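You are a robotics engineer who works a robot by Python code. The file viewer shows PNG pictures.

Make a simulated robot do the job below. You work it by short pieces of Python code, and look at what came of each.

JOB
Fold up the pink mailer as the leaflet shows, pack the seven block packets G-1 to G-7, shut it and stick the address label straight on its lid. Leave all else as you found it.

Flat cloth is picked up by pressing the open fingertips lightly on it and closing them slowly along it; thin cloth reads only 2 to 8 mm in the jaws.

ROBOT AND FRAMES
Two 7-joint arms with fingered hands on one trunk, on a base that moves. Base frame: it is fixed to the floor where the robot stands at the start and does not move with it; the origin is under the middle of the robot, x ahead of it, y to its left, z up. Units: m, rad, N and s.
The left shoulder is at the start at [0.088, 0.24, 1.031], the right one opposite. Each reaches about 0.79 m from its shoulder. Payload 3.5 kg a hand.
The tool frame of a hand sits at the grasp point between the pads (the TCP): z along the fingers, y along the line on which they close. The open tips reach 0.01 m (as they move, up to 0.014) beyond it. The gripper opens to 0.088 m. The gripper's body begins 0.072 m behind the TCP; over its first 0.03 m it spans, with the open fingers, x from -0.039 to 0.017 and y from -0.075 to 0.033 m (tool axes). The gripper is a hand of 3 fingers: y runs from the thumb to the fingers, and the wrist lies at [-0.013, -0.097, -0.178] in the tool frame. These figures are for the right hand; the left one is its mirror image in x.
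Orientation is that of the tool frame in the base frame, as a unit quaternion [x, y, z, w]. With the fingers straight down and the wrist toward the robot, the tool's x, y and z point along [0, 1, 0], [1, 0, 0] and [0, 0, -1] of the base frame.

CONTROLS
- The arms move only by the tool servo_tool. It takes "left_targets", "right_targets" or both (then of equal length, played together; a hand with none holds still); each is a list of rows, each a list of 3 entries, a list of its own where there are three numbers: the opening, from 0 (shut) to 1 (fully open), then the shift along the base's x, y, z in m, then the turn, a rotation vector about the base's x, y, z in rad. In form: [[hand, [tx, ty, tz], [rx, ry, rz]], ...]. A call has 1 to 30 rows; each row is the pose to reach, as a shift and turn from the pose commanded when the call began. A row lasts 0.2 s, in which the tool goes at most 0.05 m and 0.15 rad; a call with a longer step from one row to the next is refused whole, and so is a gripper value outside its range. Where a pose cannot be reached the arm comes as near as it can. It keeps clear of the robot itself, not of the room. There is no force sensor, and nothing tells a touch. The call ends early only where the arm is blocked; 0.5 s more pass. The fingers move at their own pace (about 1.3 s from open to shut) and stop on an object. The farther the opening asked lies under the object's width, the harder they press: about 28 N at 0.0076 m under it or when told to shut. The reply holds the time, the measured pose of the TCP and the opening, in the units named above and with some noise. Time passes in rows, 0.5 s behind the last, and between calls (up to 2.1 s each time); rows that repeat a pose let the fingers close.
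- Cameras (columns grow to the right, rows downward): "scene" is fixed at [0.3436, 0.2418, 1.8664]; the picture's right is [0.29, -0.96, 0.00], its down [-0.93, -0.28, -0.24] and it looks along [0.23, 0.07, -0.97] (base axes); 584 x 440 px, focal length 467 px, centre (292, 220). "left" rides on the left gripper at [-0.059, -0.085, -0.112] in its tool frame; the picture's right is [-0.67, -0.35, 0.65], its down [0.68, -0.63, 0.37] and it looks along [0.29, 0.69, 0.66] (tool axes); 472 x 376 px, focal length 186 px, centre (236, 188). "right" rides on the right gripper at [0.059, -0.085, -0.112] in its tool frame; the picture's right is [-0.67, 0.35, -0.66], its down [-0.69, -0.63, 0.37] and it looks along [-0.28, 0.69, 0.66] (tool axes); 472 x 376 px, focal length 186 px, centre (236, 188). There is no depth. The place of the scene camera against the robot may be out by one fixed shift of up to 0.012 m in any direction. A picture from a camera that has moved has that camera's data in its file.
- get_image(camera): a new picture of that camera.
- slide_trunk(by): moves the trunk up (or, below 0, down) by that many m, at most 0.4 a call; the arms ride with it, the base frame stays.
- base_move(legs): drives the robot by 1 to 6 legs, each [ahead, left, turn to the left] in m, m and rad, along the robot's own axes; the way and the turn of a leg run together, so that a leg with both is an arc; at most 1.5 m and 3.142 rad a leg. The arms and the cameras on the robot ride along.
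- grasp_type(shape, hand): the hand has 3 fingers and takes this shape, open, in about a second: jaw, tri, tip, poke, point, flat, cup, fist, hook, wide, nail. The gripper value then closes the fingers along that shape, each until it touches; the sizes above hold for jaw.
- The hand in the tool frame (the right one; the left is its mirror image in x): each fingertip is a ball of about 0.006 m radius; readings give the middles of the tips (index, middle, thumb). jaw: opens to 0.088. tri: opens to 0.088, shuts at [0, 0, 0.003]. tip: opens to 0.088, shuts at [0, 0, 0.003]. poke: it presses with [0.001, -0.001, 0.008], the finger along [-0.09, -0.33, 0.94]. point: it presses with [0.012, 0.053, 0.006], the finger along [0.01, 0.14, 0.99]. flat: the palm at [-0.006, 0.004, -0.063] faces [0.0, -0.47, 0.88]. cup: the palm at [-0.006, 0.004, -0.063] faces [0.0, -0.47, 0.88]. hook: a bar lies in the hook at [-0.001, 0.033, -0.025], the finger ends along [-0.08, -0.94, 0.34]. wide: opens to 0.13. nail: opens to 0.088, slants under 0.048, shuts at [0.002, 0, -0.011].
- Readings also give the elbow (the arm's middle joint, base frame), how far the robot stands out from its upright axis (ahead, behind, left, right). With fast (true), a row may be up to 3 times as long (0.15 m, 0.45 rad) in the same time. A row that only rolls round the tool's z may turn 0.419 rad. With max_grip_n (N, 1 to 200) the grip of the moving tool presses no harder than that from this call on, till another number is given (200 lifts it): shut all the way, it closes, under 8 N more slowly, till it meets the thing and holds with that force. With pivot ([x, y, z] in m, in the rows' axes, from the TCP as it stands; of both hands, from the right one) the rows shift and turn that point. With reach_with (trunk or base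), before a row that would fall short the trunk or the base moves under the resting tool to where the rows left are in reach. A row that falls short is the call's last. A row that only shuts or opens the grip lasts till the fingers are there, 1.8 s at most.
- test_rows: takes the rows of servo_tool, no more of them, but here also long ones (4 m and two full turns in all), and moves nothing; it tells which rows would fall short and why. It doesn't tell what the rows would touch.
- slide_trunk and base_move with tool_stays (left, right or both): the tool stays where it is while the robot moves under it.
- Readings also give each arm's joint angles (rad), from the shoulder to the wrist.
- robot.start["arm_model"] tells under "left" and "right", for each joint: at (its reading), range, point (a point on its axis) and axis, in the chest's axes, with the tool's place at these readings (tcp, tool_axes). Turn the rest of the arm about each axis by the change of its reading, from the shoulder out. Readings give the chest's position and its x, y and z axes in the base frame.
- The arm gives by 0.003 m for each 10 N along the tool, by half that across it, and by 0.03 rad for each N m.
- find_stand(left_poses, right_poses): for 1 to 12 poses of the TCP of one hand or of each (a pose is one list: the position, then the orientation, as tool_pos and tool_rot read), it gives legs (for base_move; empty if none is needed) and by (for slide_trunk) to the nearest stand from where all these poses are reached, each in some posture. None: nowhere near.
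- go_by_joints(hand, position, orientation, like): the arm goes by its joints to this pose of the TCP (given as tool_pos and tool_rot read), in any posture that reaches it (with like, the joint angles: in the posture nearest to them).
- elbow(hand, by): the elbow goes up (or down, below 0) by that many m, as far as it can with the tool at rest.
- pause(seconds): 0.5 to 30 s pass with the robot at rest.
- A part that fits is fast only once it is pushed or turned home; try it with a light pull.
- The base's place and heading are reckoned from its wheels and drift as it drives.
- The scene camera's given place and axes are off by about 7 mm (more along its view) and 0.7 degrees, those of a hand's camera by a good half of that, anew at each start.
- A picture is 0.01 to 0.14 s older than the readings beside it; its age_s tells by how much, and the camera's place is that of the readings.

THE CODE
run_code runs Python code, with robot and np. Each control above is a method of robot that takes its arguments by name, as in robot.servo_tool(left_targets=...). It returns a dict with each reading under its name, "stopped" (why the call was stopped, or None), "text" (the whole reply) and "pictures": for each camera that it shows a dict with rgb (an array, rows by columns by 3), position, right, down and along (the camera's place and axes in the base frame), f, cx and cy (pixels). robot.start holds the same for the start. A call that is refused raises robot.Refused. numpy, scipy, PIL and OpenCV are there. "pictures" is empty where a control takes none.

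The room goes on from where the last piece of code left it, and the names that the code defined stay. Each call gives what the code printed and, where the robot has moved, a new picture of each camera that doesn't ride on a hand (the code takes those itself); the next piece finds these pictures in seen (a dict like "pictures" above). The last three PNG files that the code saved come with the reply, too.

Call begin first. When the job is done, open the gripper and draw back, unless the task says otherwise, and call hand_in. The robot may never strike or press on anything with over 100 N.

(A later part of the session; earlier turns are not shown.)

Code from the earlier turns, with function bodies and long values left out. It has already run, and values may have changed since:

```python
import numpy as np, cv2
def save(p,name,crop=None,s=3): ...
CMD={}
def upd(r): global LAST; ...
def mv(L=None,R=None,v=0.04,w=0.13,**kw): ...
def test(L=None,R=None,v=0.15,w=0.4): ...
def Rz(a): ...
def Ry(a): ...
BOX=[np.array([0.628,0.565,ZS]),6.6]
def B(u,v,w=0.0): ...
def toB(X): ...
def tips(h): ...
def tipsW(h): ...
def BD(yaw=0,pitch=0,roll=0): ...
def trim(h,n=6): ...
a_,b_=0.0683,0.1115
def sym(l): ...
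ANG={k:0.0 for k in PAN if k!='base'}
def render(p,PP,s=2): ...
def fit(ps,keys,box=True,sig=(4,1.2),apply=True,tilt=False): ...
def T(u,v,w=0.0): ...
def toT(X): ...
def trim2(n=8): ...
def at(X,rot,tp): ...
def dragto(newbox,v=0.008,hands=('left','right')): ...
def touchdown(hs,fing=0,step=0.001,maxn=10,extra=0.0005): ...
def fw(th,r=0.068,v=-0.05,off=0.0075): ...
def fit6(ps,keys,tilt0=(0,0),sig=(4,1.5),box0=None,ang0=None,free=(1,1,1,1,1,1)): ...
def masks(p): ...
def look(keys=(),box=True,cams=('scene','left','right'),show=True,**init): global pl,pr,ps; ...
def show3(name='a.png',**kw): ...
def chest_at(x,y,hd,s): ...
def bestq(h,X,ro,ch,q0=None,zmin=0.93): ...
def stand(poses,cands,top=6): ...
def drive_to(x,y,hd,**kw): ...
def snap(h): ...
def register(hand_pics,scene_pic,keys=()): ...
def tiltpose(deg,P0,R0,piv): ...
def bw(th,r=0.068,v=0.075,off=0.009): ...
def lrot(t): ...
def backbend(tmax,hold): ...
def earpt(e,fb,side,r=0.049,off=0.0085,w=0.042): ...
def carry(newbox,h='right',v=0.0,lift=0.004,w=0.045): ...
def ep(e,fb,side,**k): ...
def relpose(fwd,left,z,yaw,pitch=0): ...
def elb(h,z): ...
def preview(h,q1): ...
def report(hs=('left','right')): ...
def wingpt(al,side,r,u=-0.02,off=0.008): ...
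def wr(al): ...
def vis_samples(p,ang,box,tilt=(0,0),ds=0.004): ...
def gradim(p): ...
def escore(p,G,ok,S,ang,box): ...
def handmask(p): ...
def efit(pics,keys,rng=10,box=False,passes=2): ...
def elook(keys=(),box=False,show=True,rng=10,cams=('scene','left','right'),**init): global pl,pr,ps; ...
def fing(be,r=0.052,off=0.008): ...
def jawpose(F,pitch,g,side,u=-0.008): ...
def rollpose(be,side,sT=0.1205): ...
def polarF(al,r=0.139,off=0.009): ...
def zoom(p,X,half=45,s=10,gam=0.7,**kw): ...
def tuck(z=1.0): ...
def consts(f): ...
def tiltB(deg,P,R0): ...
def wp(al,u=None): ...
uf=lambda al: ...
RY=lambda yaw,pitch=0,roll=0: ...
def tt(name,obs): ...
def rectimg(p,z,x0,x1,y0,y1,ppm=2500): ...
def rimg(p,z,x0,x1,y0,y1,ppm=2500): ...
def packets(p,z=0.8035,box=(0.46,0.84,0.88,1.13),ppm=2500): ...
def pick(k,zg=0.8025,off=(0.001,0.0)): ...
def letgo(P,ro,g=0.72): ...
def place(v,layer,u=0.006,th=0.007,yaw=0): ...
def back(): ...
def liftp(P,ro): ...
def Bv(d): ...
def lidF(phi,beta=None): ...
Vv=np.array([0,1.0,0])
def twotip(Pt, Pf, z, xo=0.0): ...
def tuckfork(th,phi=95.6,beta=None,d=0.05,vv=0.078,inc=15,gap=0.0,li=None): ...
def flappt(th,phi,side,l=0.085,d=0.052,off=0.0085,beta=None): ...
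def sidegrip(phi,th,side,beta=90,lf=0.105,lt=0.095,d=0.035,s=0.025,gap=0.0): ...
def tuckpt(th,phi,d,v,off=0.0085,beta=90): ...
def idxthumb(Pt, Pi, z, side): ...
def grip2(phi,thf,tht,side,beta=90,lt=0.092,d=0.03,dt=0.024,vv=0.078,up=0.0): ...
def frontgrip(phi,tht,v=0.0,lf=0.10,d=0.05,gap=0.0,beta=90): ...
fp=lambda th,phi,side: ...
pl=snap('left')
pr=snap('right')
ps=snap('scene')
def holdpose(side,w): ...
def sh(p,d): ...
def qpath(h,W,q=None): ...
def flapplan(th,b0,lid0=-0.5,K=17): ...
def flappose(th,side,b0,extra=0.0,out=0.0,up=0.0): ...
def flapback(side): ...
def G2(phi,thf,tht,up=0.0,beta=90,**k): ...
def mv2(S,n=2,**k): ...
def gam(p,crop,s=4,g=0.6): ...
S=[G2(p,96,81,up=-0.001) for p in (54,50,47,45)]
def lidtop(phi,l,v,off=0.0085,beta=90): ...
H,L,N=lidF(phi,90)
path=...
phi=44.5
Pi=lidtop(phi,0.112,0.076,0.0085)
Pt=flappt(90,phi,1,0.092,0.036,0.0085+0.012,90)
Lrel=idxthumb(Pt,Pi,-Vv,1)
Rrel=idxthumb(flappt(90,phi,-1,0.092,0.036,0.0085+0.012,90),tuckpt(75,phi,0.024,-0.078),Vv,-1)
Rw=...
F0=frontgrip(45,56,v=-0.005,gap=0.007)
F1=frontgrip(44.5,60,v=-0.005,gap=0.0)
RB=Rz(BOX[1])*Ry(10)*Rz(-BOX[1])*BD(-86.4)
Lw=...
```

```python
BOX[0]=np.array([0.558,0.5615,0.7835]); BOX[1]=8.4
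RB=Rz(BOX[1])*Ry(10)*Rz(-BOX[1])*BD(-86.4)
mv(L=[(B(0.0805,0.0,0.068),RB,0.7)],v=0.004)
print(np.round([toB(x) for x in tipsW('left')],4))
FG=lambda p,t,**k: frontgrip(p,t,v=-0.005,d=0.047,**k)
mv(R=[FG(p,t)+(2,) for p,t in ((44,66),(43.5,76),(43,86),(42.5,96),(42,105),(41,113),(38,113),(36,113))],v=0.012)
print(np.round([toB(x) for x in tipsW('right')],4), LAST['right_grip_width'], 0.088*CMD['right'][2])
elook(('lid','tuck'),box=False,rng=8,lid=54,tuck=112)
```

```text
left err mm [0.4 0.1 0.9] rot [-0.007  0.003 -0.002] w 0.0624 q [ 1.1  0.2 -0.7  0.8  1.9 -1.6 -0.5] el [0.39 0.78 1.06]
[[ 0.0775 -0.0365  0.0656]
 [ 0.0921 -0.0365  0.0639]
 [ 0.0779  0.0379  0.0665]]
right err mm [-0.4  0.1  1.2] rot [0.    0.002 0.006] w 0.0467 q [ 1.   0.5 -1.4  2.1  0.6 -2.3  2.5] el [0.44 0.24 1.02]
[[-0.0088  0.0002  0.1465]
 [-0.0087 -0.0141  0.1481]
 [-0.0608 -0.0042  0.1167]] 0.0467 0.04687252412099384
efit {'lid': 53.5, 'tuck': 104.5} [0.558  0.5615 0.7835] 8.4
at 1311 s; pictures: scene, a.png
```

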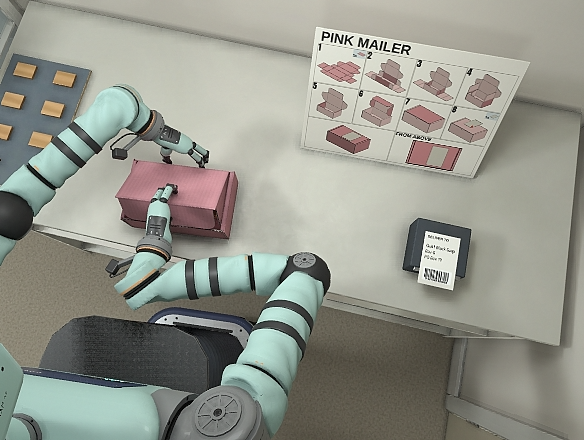

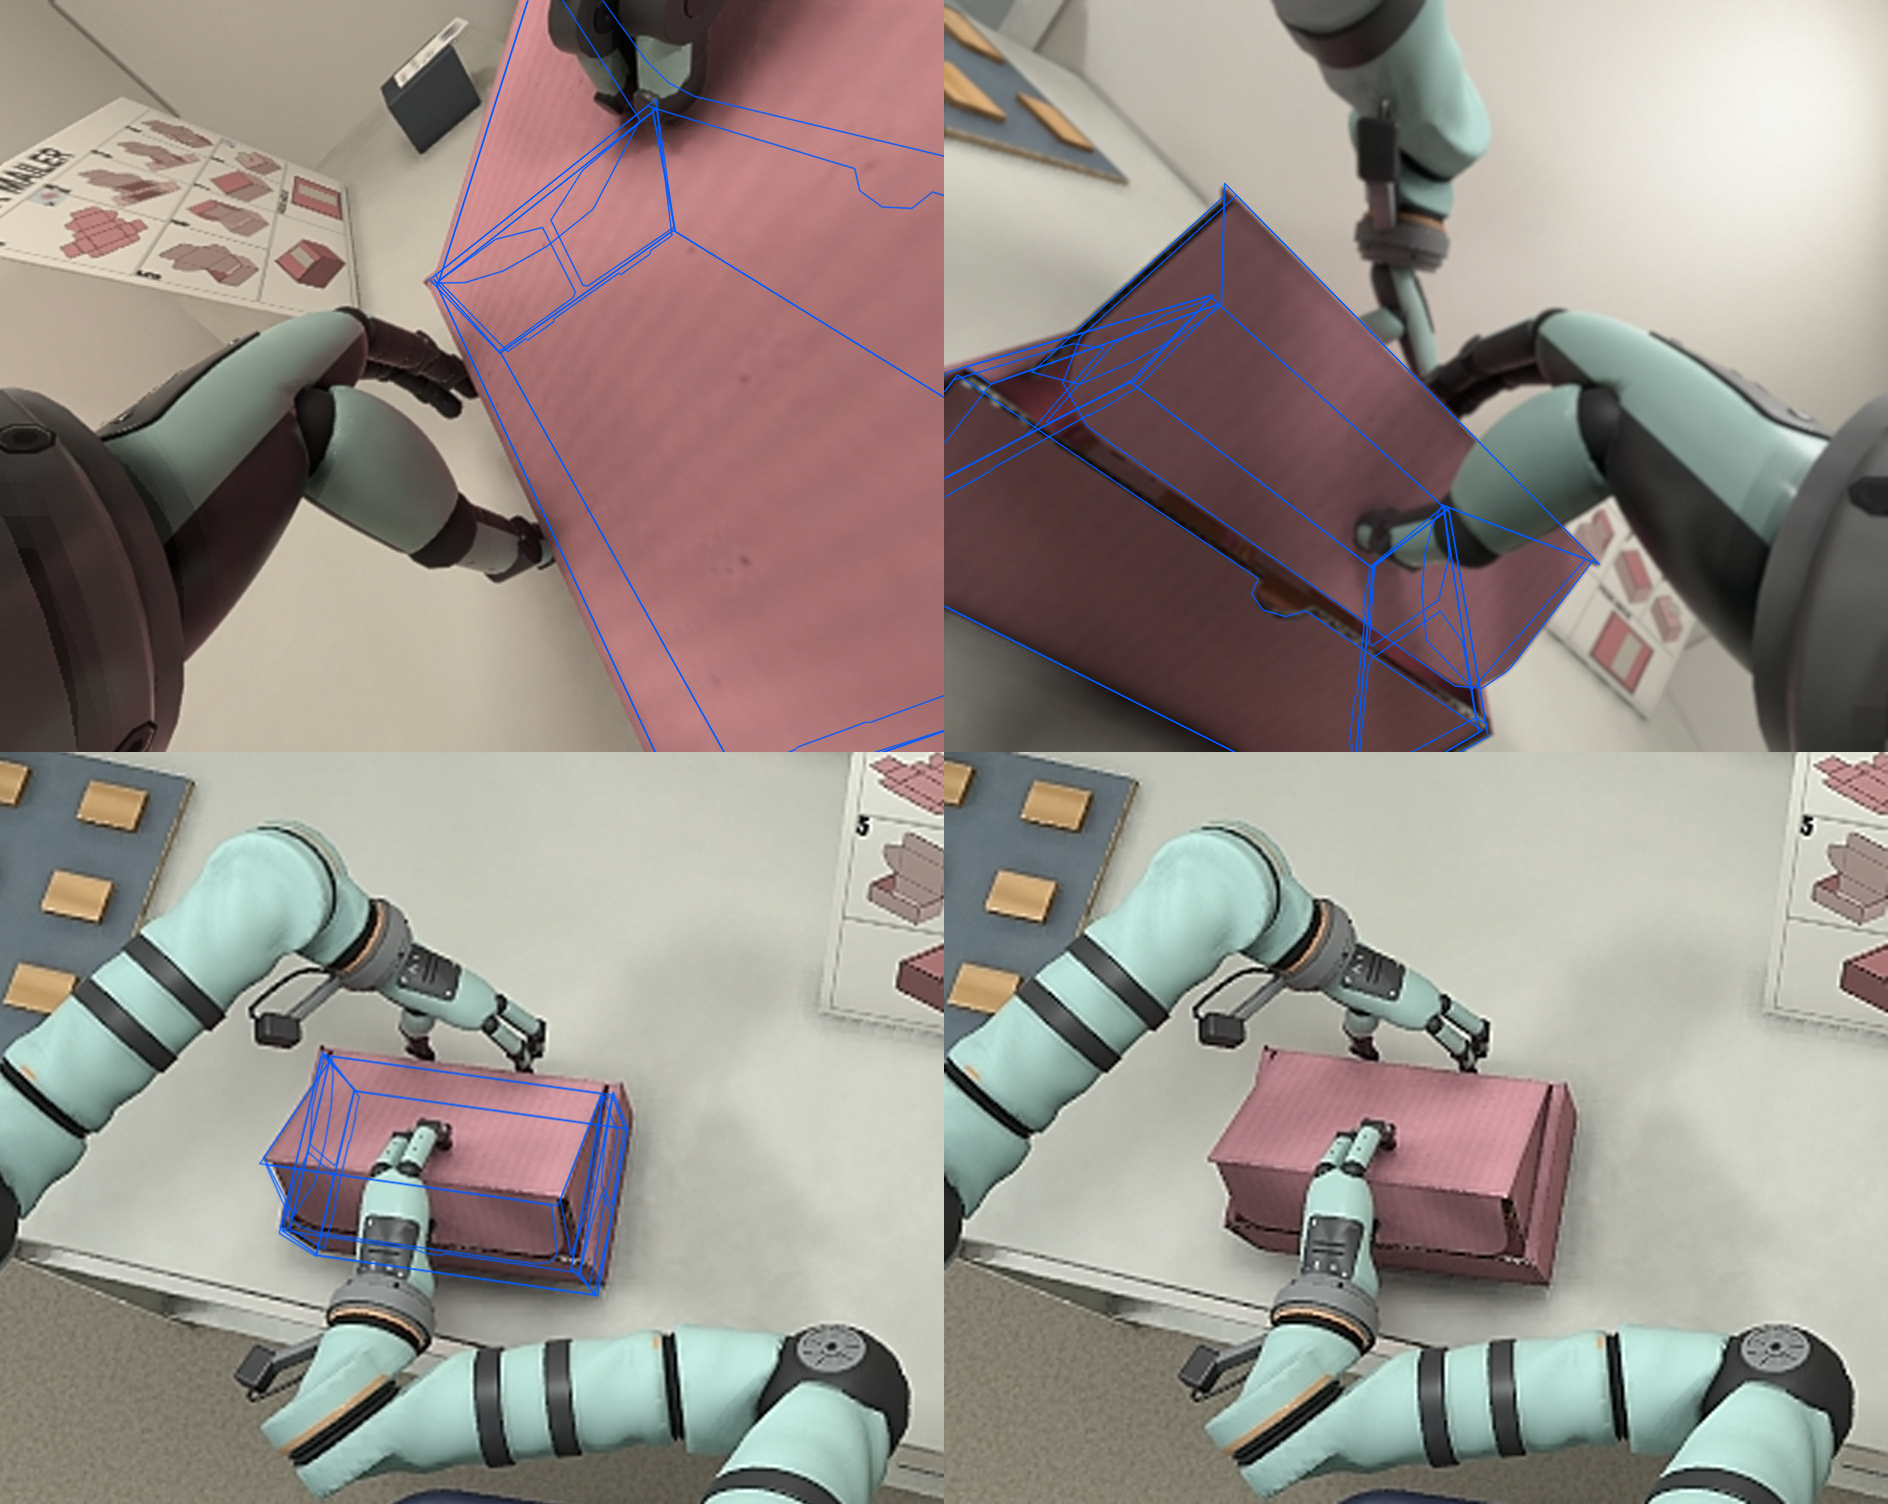

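```python
efit([ps,pl,pr],['lid','tuck','front'],rng=8,box=True)
print(ANG['lid'],ANG['tuck'],ANG['front'])
phi=180-ANG['back']-ANG['lid']
print('tip',tuckpt(ANG['tuck'],phi,0.0754,0,0.002),'wall top u',-a_-0.081*np.cos(np.radians(ANG['front'])))
save(ps,'b.png',crop=(105,195,245,250),s=10)
show3()
```

```text
efit {'lid': 54.0, 'tuck': 101.5, 'front': 90.5} [0.5614 0.562  0.7835] 9.45
54.0 101.5 90.5
tip [-0.07319607  0.          0.09268153] wall top u -0.06759315062463171
at 1311 s; pictures: b.png, a.png
```

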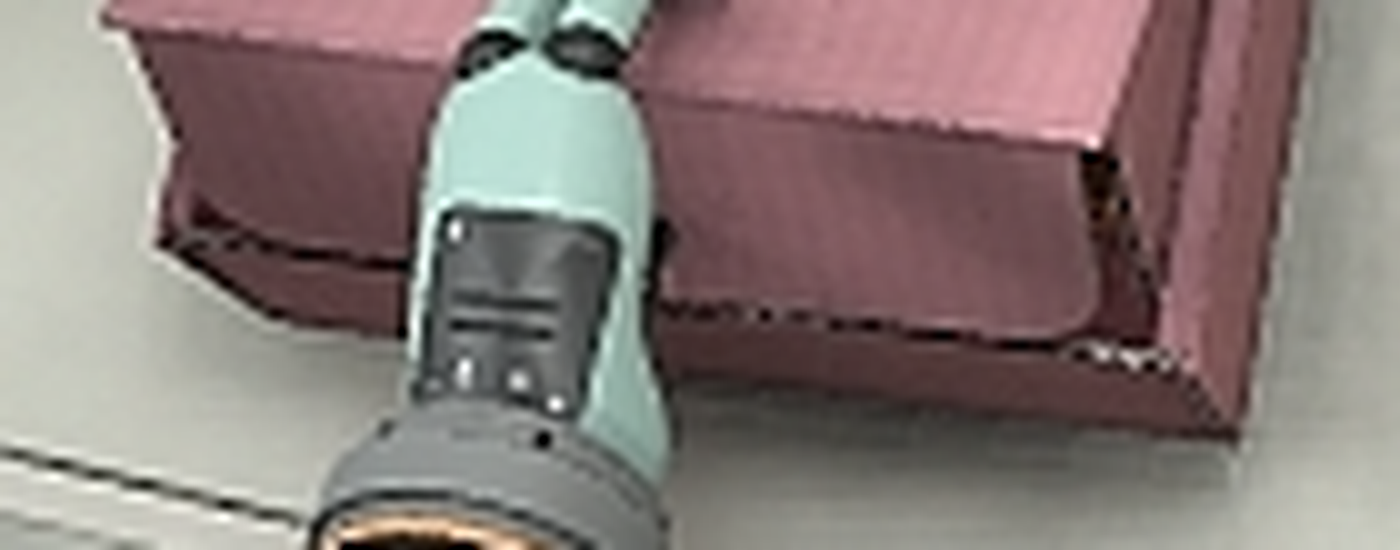

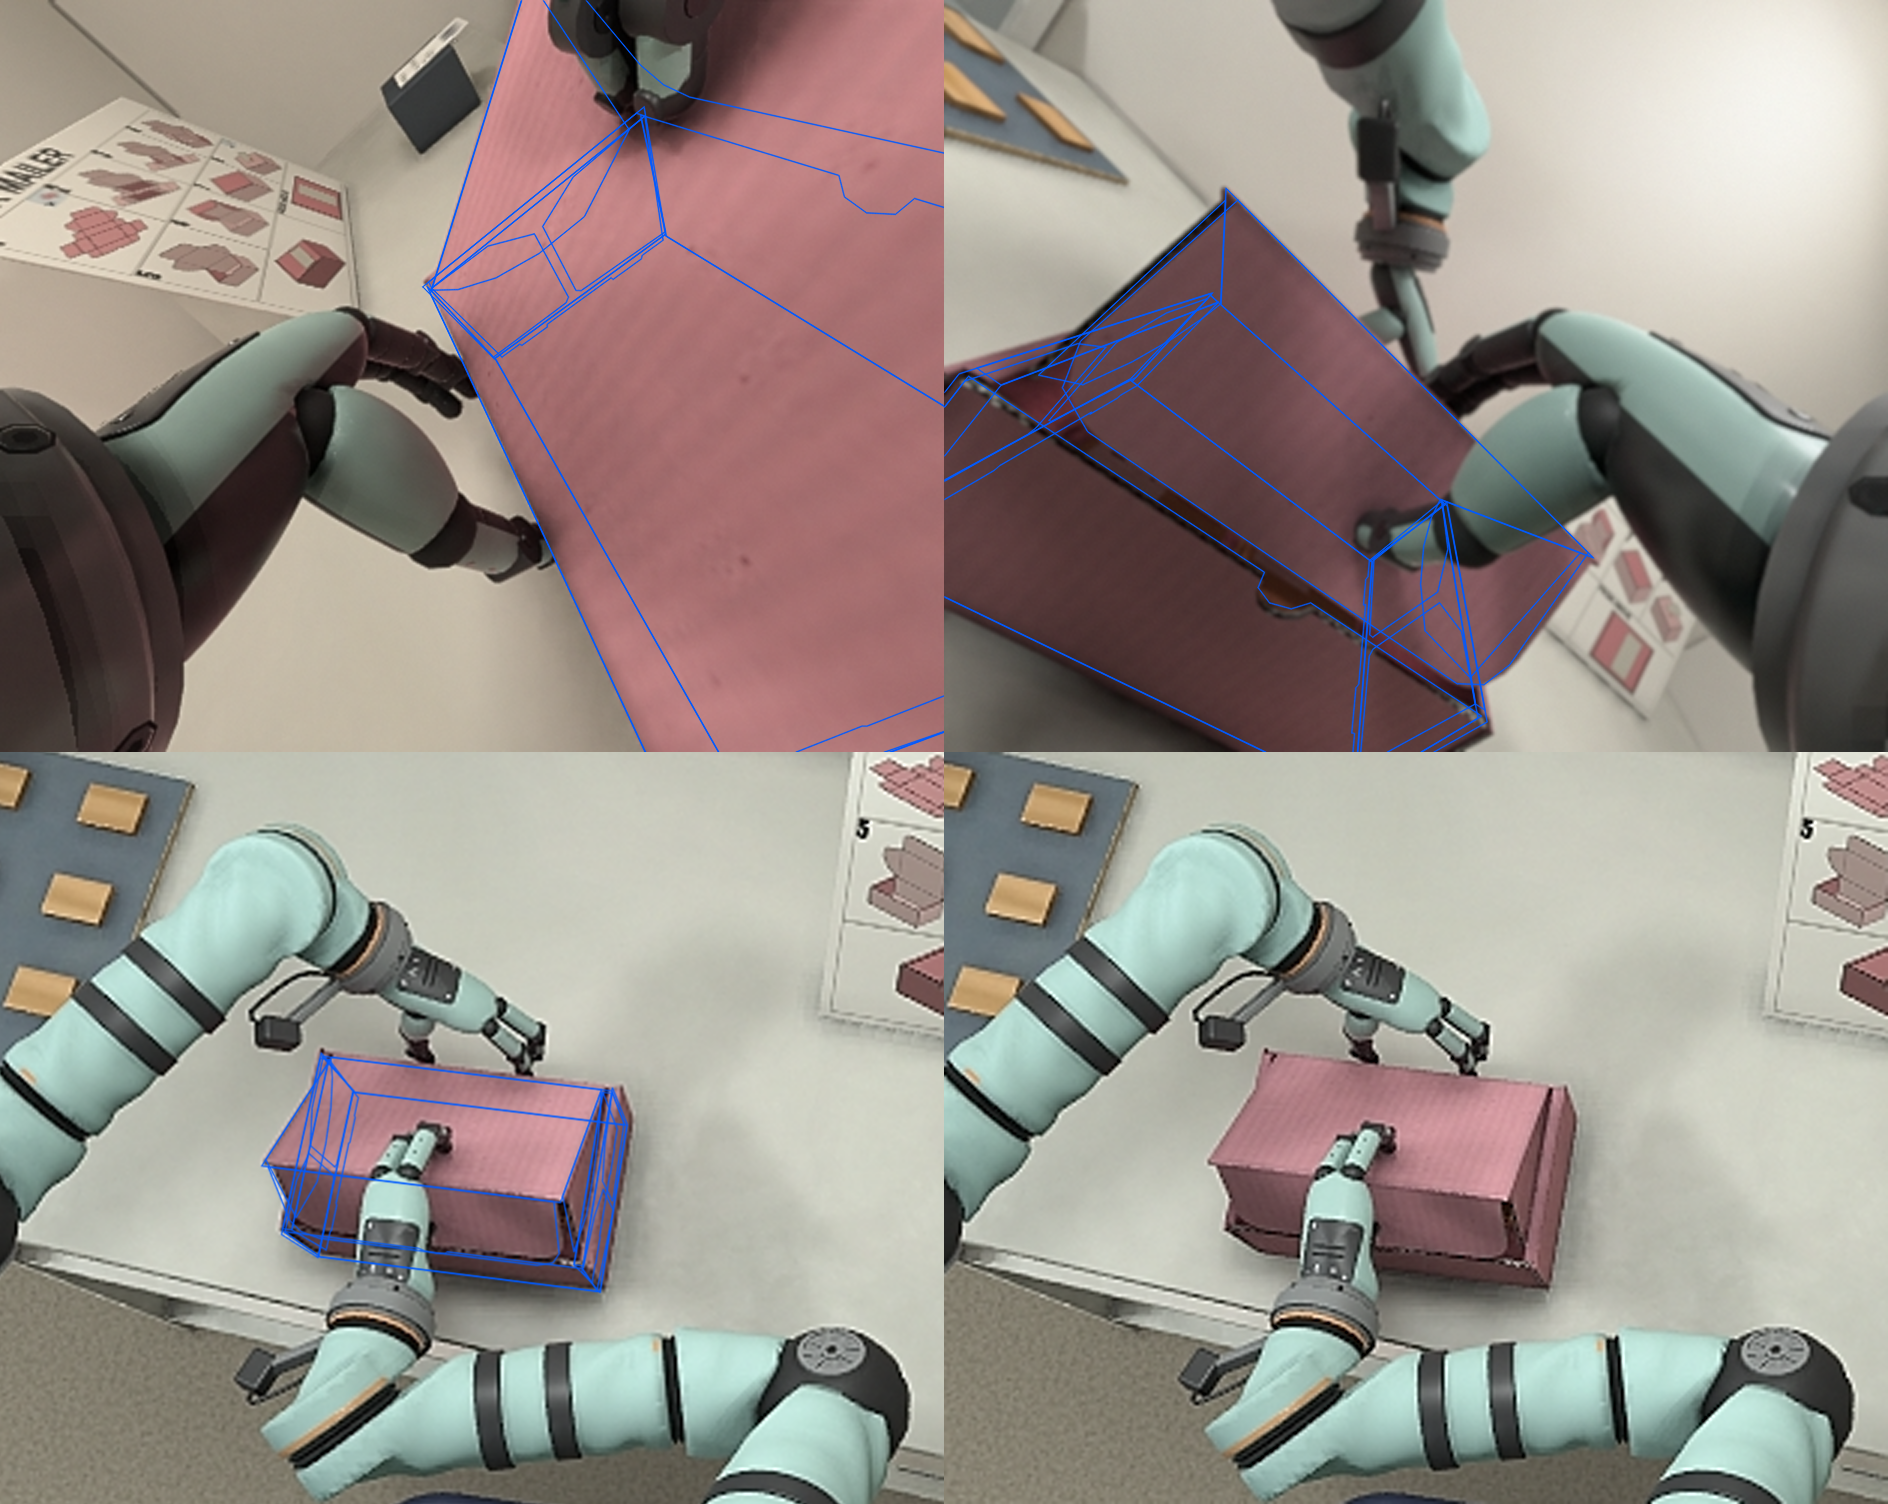

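```python
BOX[0]=np.array([0.561,0.5615,0.7835]); BOX[1]=9.3
mv(R=[FG(36.5,116)+(2,),FG(36,119.5)+(2,)],v=0.008)
keep=[BOX[0].copy(),BOX[1]]
elook(('lid','tuck'),box=True,rng=8,lid=54,tuck=110)
phi=180-ANG['back']-ANG['lid']
print('tip',tuckpt(ANG['tuck'],phi,0.0754,0,0.002),'wall top u',-a_-0.081*np.cos(np.radians(ANG['front'])))
save(ps,'b.png',crop=(105,195,245,250),s=10)
```

```text
right err mm [-1.4 -0.8  0.3] rot [0.007 0.004 0.003] w 0.0441 q [ 1.   0.5 -1.5  2.1  0.5 -2.3  2.5] el [0.45 0.24 1.03]
efit {'lid': 53.0, 'tuck': 108.0} [0.5626 0.5582 0.7835] 9.15
tip [-0.06515603  0.          0.09170225] wall top u -0.06759315062463171
at 1312 s; pictures: scene, a.png, b.png
```

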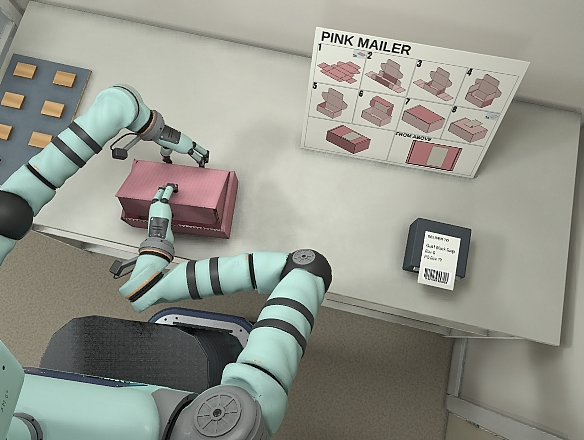

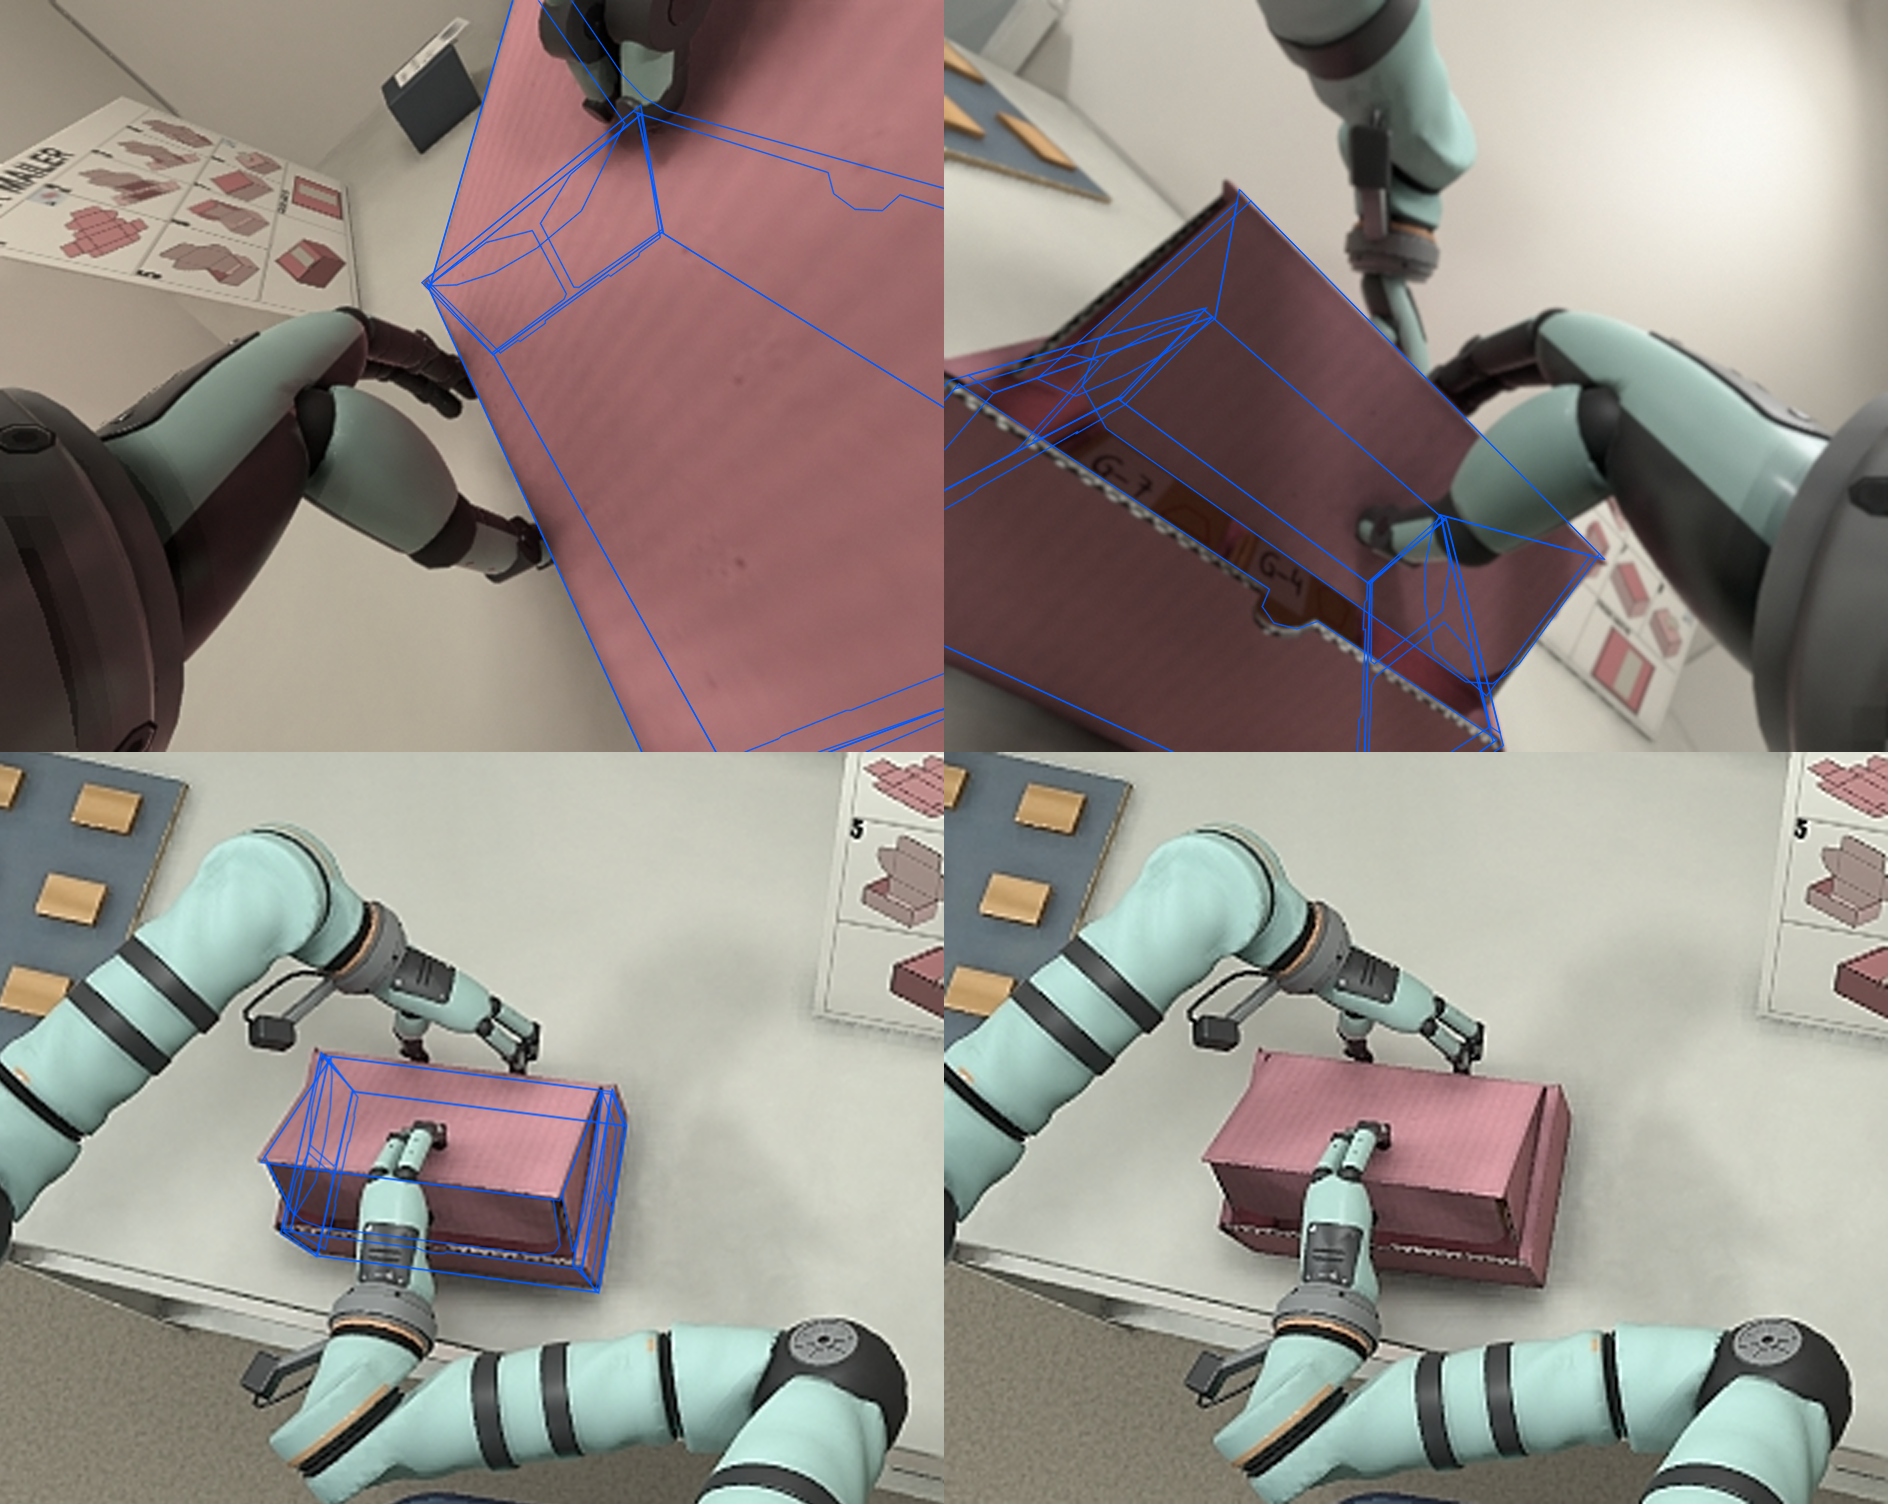

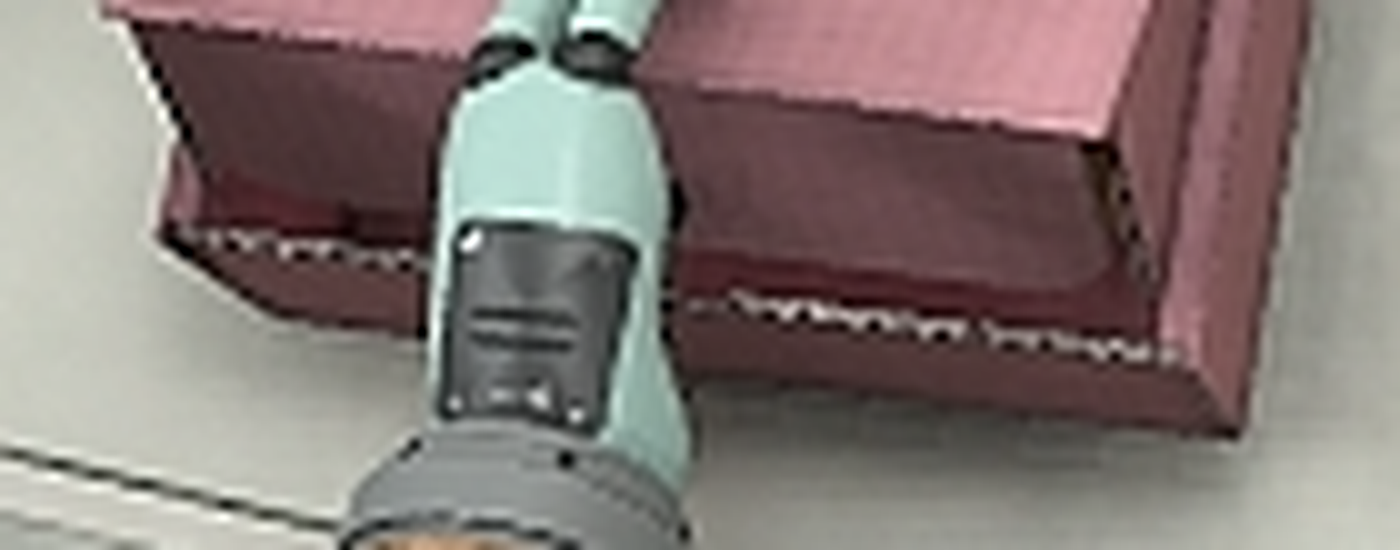

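```python
BOX[0],BOX[1]=keep[0],keep[1]
W=[FG(p,119)+(2,) for p in (33,30,27)]
def fingers_on(phi,pitch,g=0.75,l=0.10,v=-0.005,off=0.0085):
    ro=BD(0,pitch); tp=np.array([-0.002,0.006+0.044*g,0.003])
    return (at(B(*lidtop(phi,l,v,off)),ro,tp),ro,g)
W2=[FG(26.5,105)+(2,),FG(26,88)+(2,)]
for w in W2: print(round(w[2],2), np.round(np.degrees(np.arcsin(w[1].apply([0,1,0])[2])),1))
W3=[fingers_on(22,-22,0.72)+(2,),fingers_on(17,-20,0.72)+(2,),fingers_on(12,-18,0.72)+(2,)]
for w in W2+W3: print(np.round(toB(w[0]+w[1].apply([0,-0.006-0.044*w[2],0.002])),4))
test(R=[w[:3] for w in W+W2+W3])
mv(R=W,v=0.01,quiet=True); p1=snap('right')
mv(R=W2+W3,v=0.012)
elook(('lid',),box=False,rng=8,lid=78,tuck=98)
save(p1,'b.png',s=2)
```

```text
0.58 35.3
0.66 25.3
[-0.0692 -0.005   0.0978]
[-0.0815 -0.005   0.1036]
[-0.0915 -0.003   0.0997]
[-0.096  -0.003   0.0942]
[-0.0997 -0.003   0.0885]
8 rows: every row is in reach
right fingertips at the last pose, as now bent (base frame): [[0.524, 0.559, 0.891], [0.526, 0.545, 0.891], [0.471, 0.545, 0.874]]
right err mm [-0.9 -0.   0.9] rot [-0.     0.001  0.001] w 0.0621 q [ 0.9  0.5 -1.3  2.2  0.7 -2.3  2.4] el [0.43 0.24 1.  ]
efit {'lid': 76.5} [0.561  0.5615 0.7835] 9.3
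at 1317 s; pictures: scene, a.png, b.png
```

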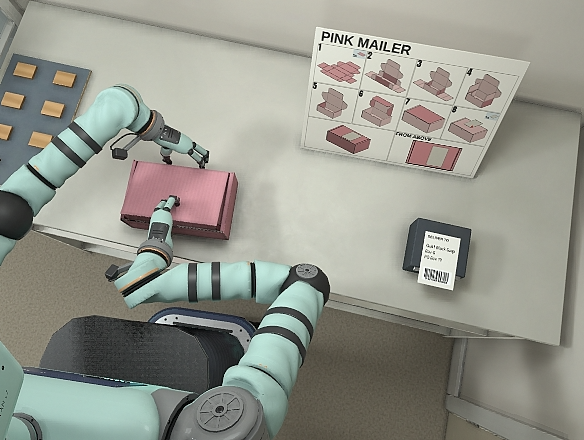

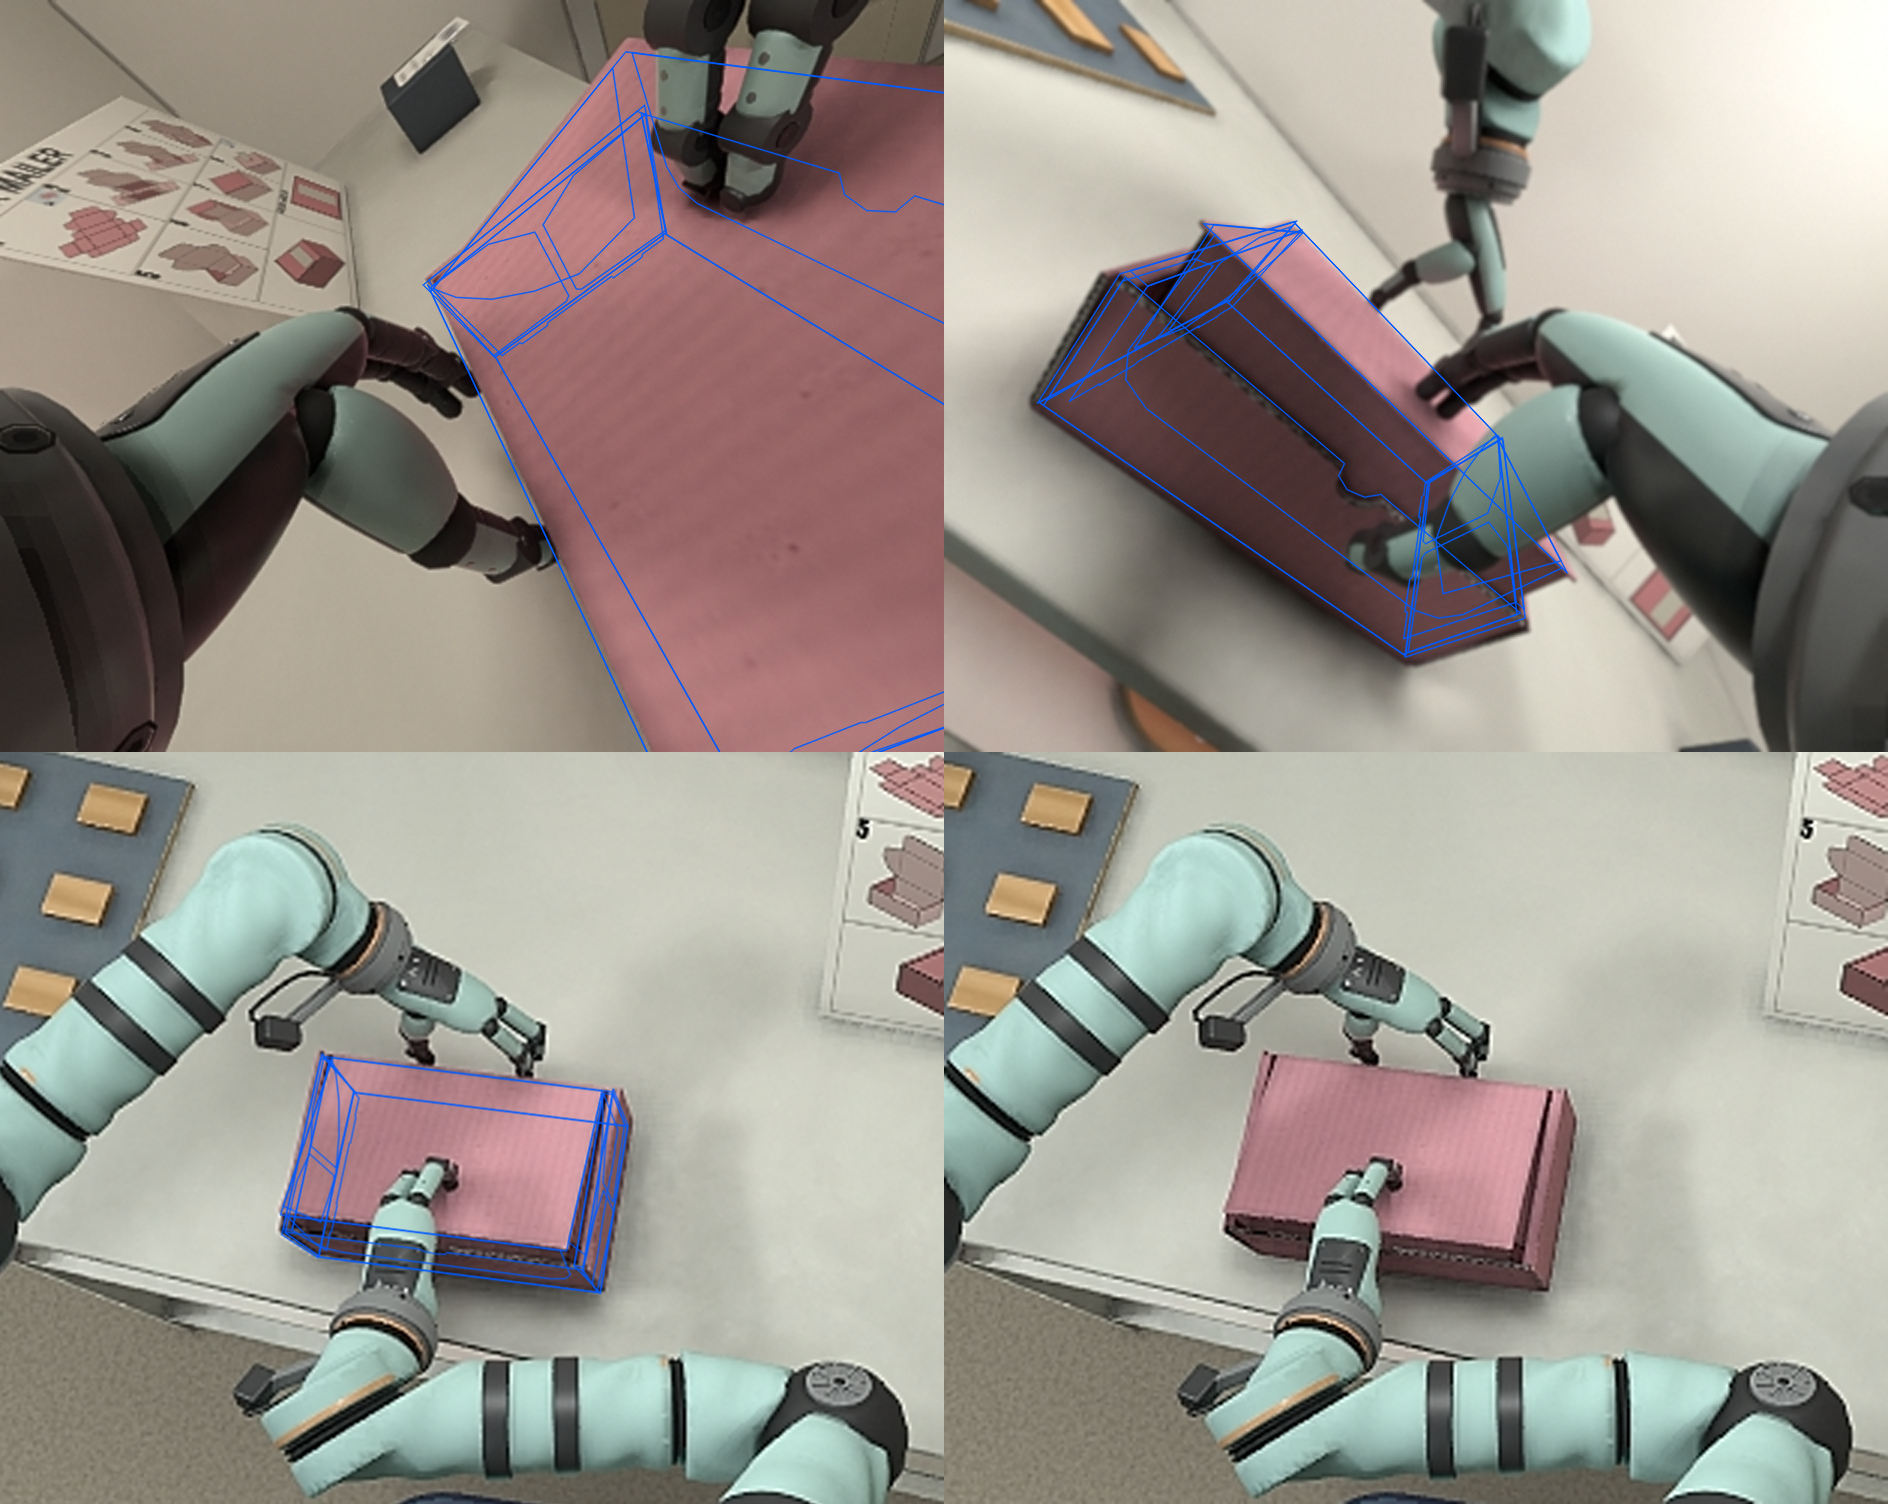

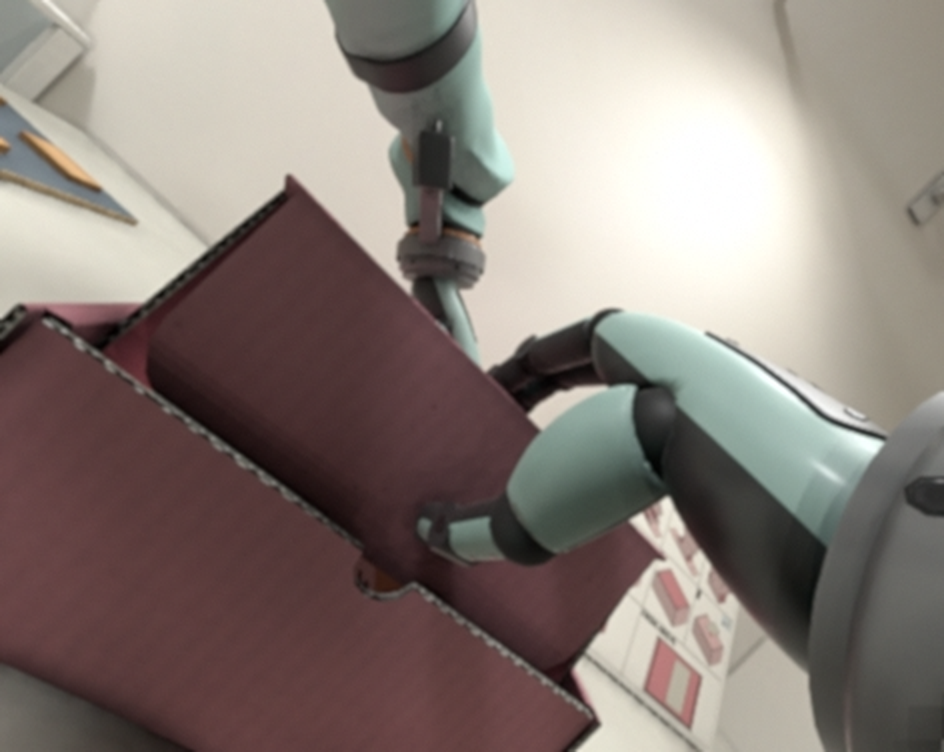

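```python
Lw=[(B(0.094,0.0,0.07),RB,0.7),(B(0.095,0.02,0.125),RB,0.7),(B(0.06,0.16,0.15),BD(-85,-20),0.7),(B(0.0,0.215,0.12),BD(-80,-45),0.5)]
test(L=Lw)
mv(L=Lw,v=0.025); trim('left')
BOX[0]=np.array([0.560,0.561,0.7835]); BOX[1]=9.0
for p in (9,6,3,1.5,0):
    mv(R=[fingers_on(p,-16,0.72,l=0.108)+(2,)],v=0.006,quiet=True)
    t=np.array([toB(x) for x in tipsW('right')]); print(p,np.round(t[:2].mean(0),4), np.round(lidtop(p,0.108,0),4))
elook(('lid','front'),box=True,rng=5,lid=89,tuck=91)
```

```text
6 rows: every row is in reach
left fingertips at the last pose, as now bent (base frame): [[0.532, 0.746, 0.928], [0.545, 0.75, 0.928], [0.519, 0.797, 0.875]]
left err mm [-0.9  1.1  0.3] rot [-0.004  0.002 -0.001] w 0.0436 q [ 0.3  0.6 -0.   1.5  2.5 -1.6 -0.9] el [0.19 0.93 0.95]
left trim mm [-0.5  1.1  0.3] [-0.0024  0.0026  0.0013]
9 [-0.038  -0.0024  0.1069] [-0.037  0.     0.107]
6 [-0.0391 -0.0038  0.1009] [-0.0382  0.      0.1014]
3 [-0.0395 -0.0031  0.0962] [-0.0391  0.      0.0958]
1.5 [-0.0389 -0.0038  0.0929] [-0.0394  0.      0.093 ]
0 [-0.0371 -0.0037  0.0917] [-0.0397  0.      0.0902]
efit {'lid': 88.0, 'front': 88.0} [0.5569 0.5646 0.7835] 9.0
at 1328 s; pictures: scene, a.png
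```

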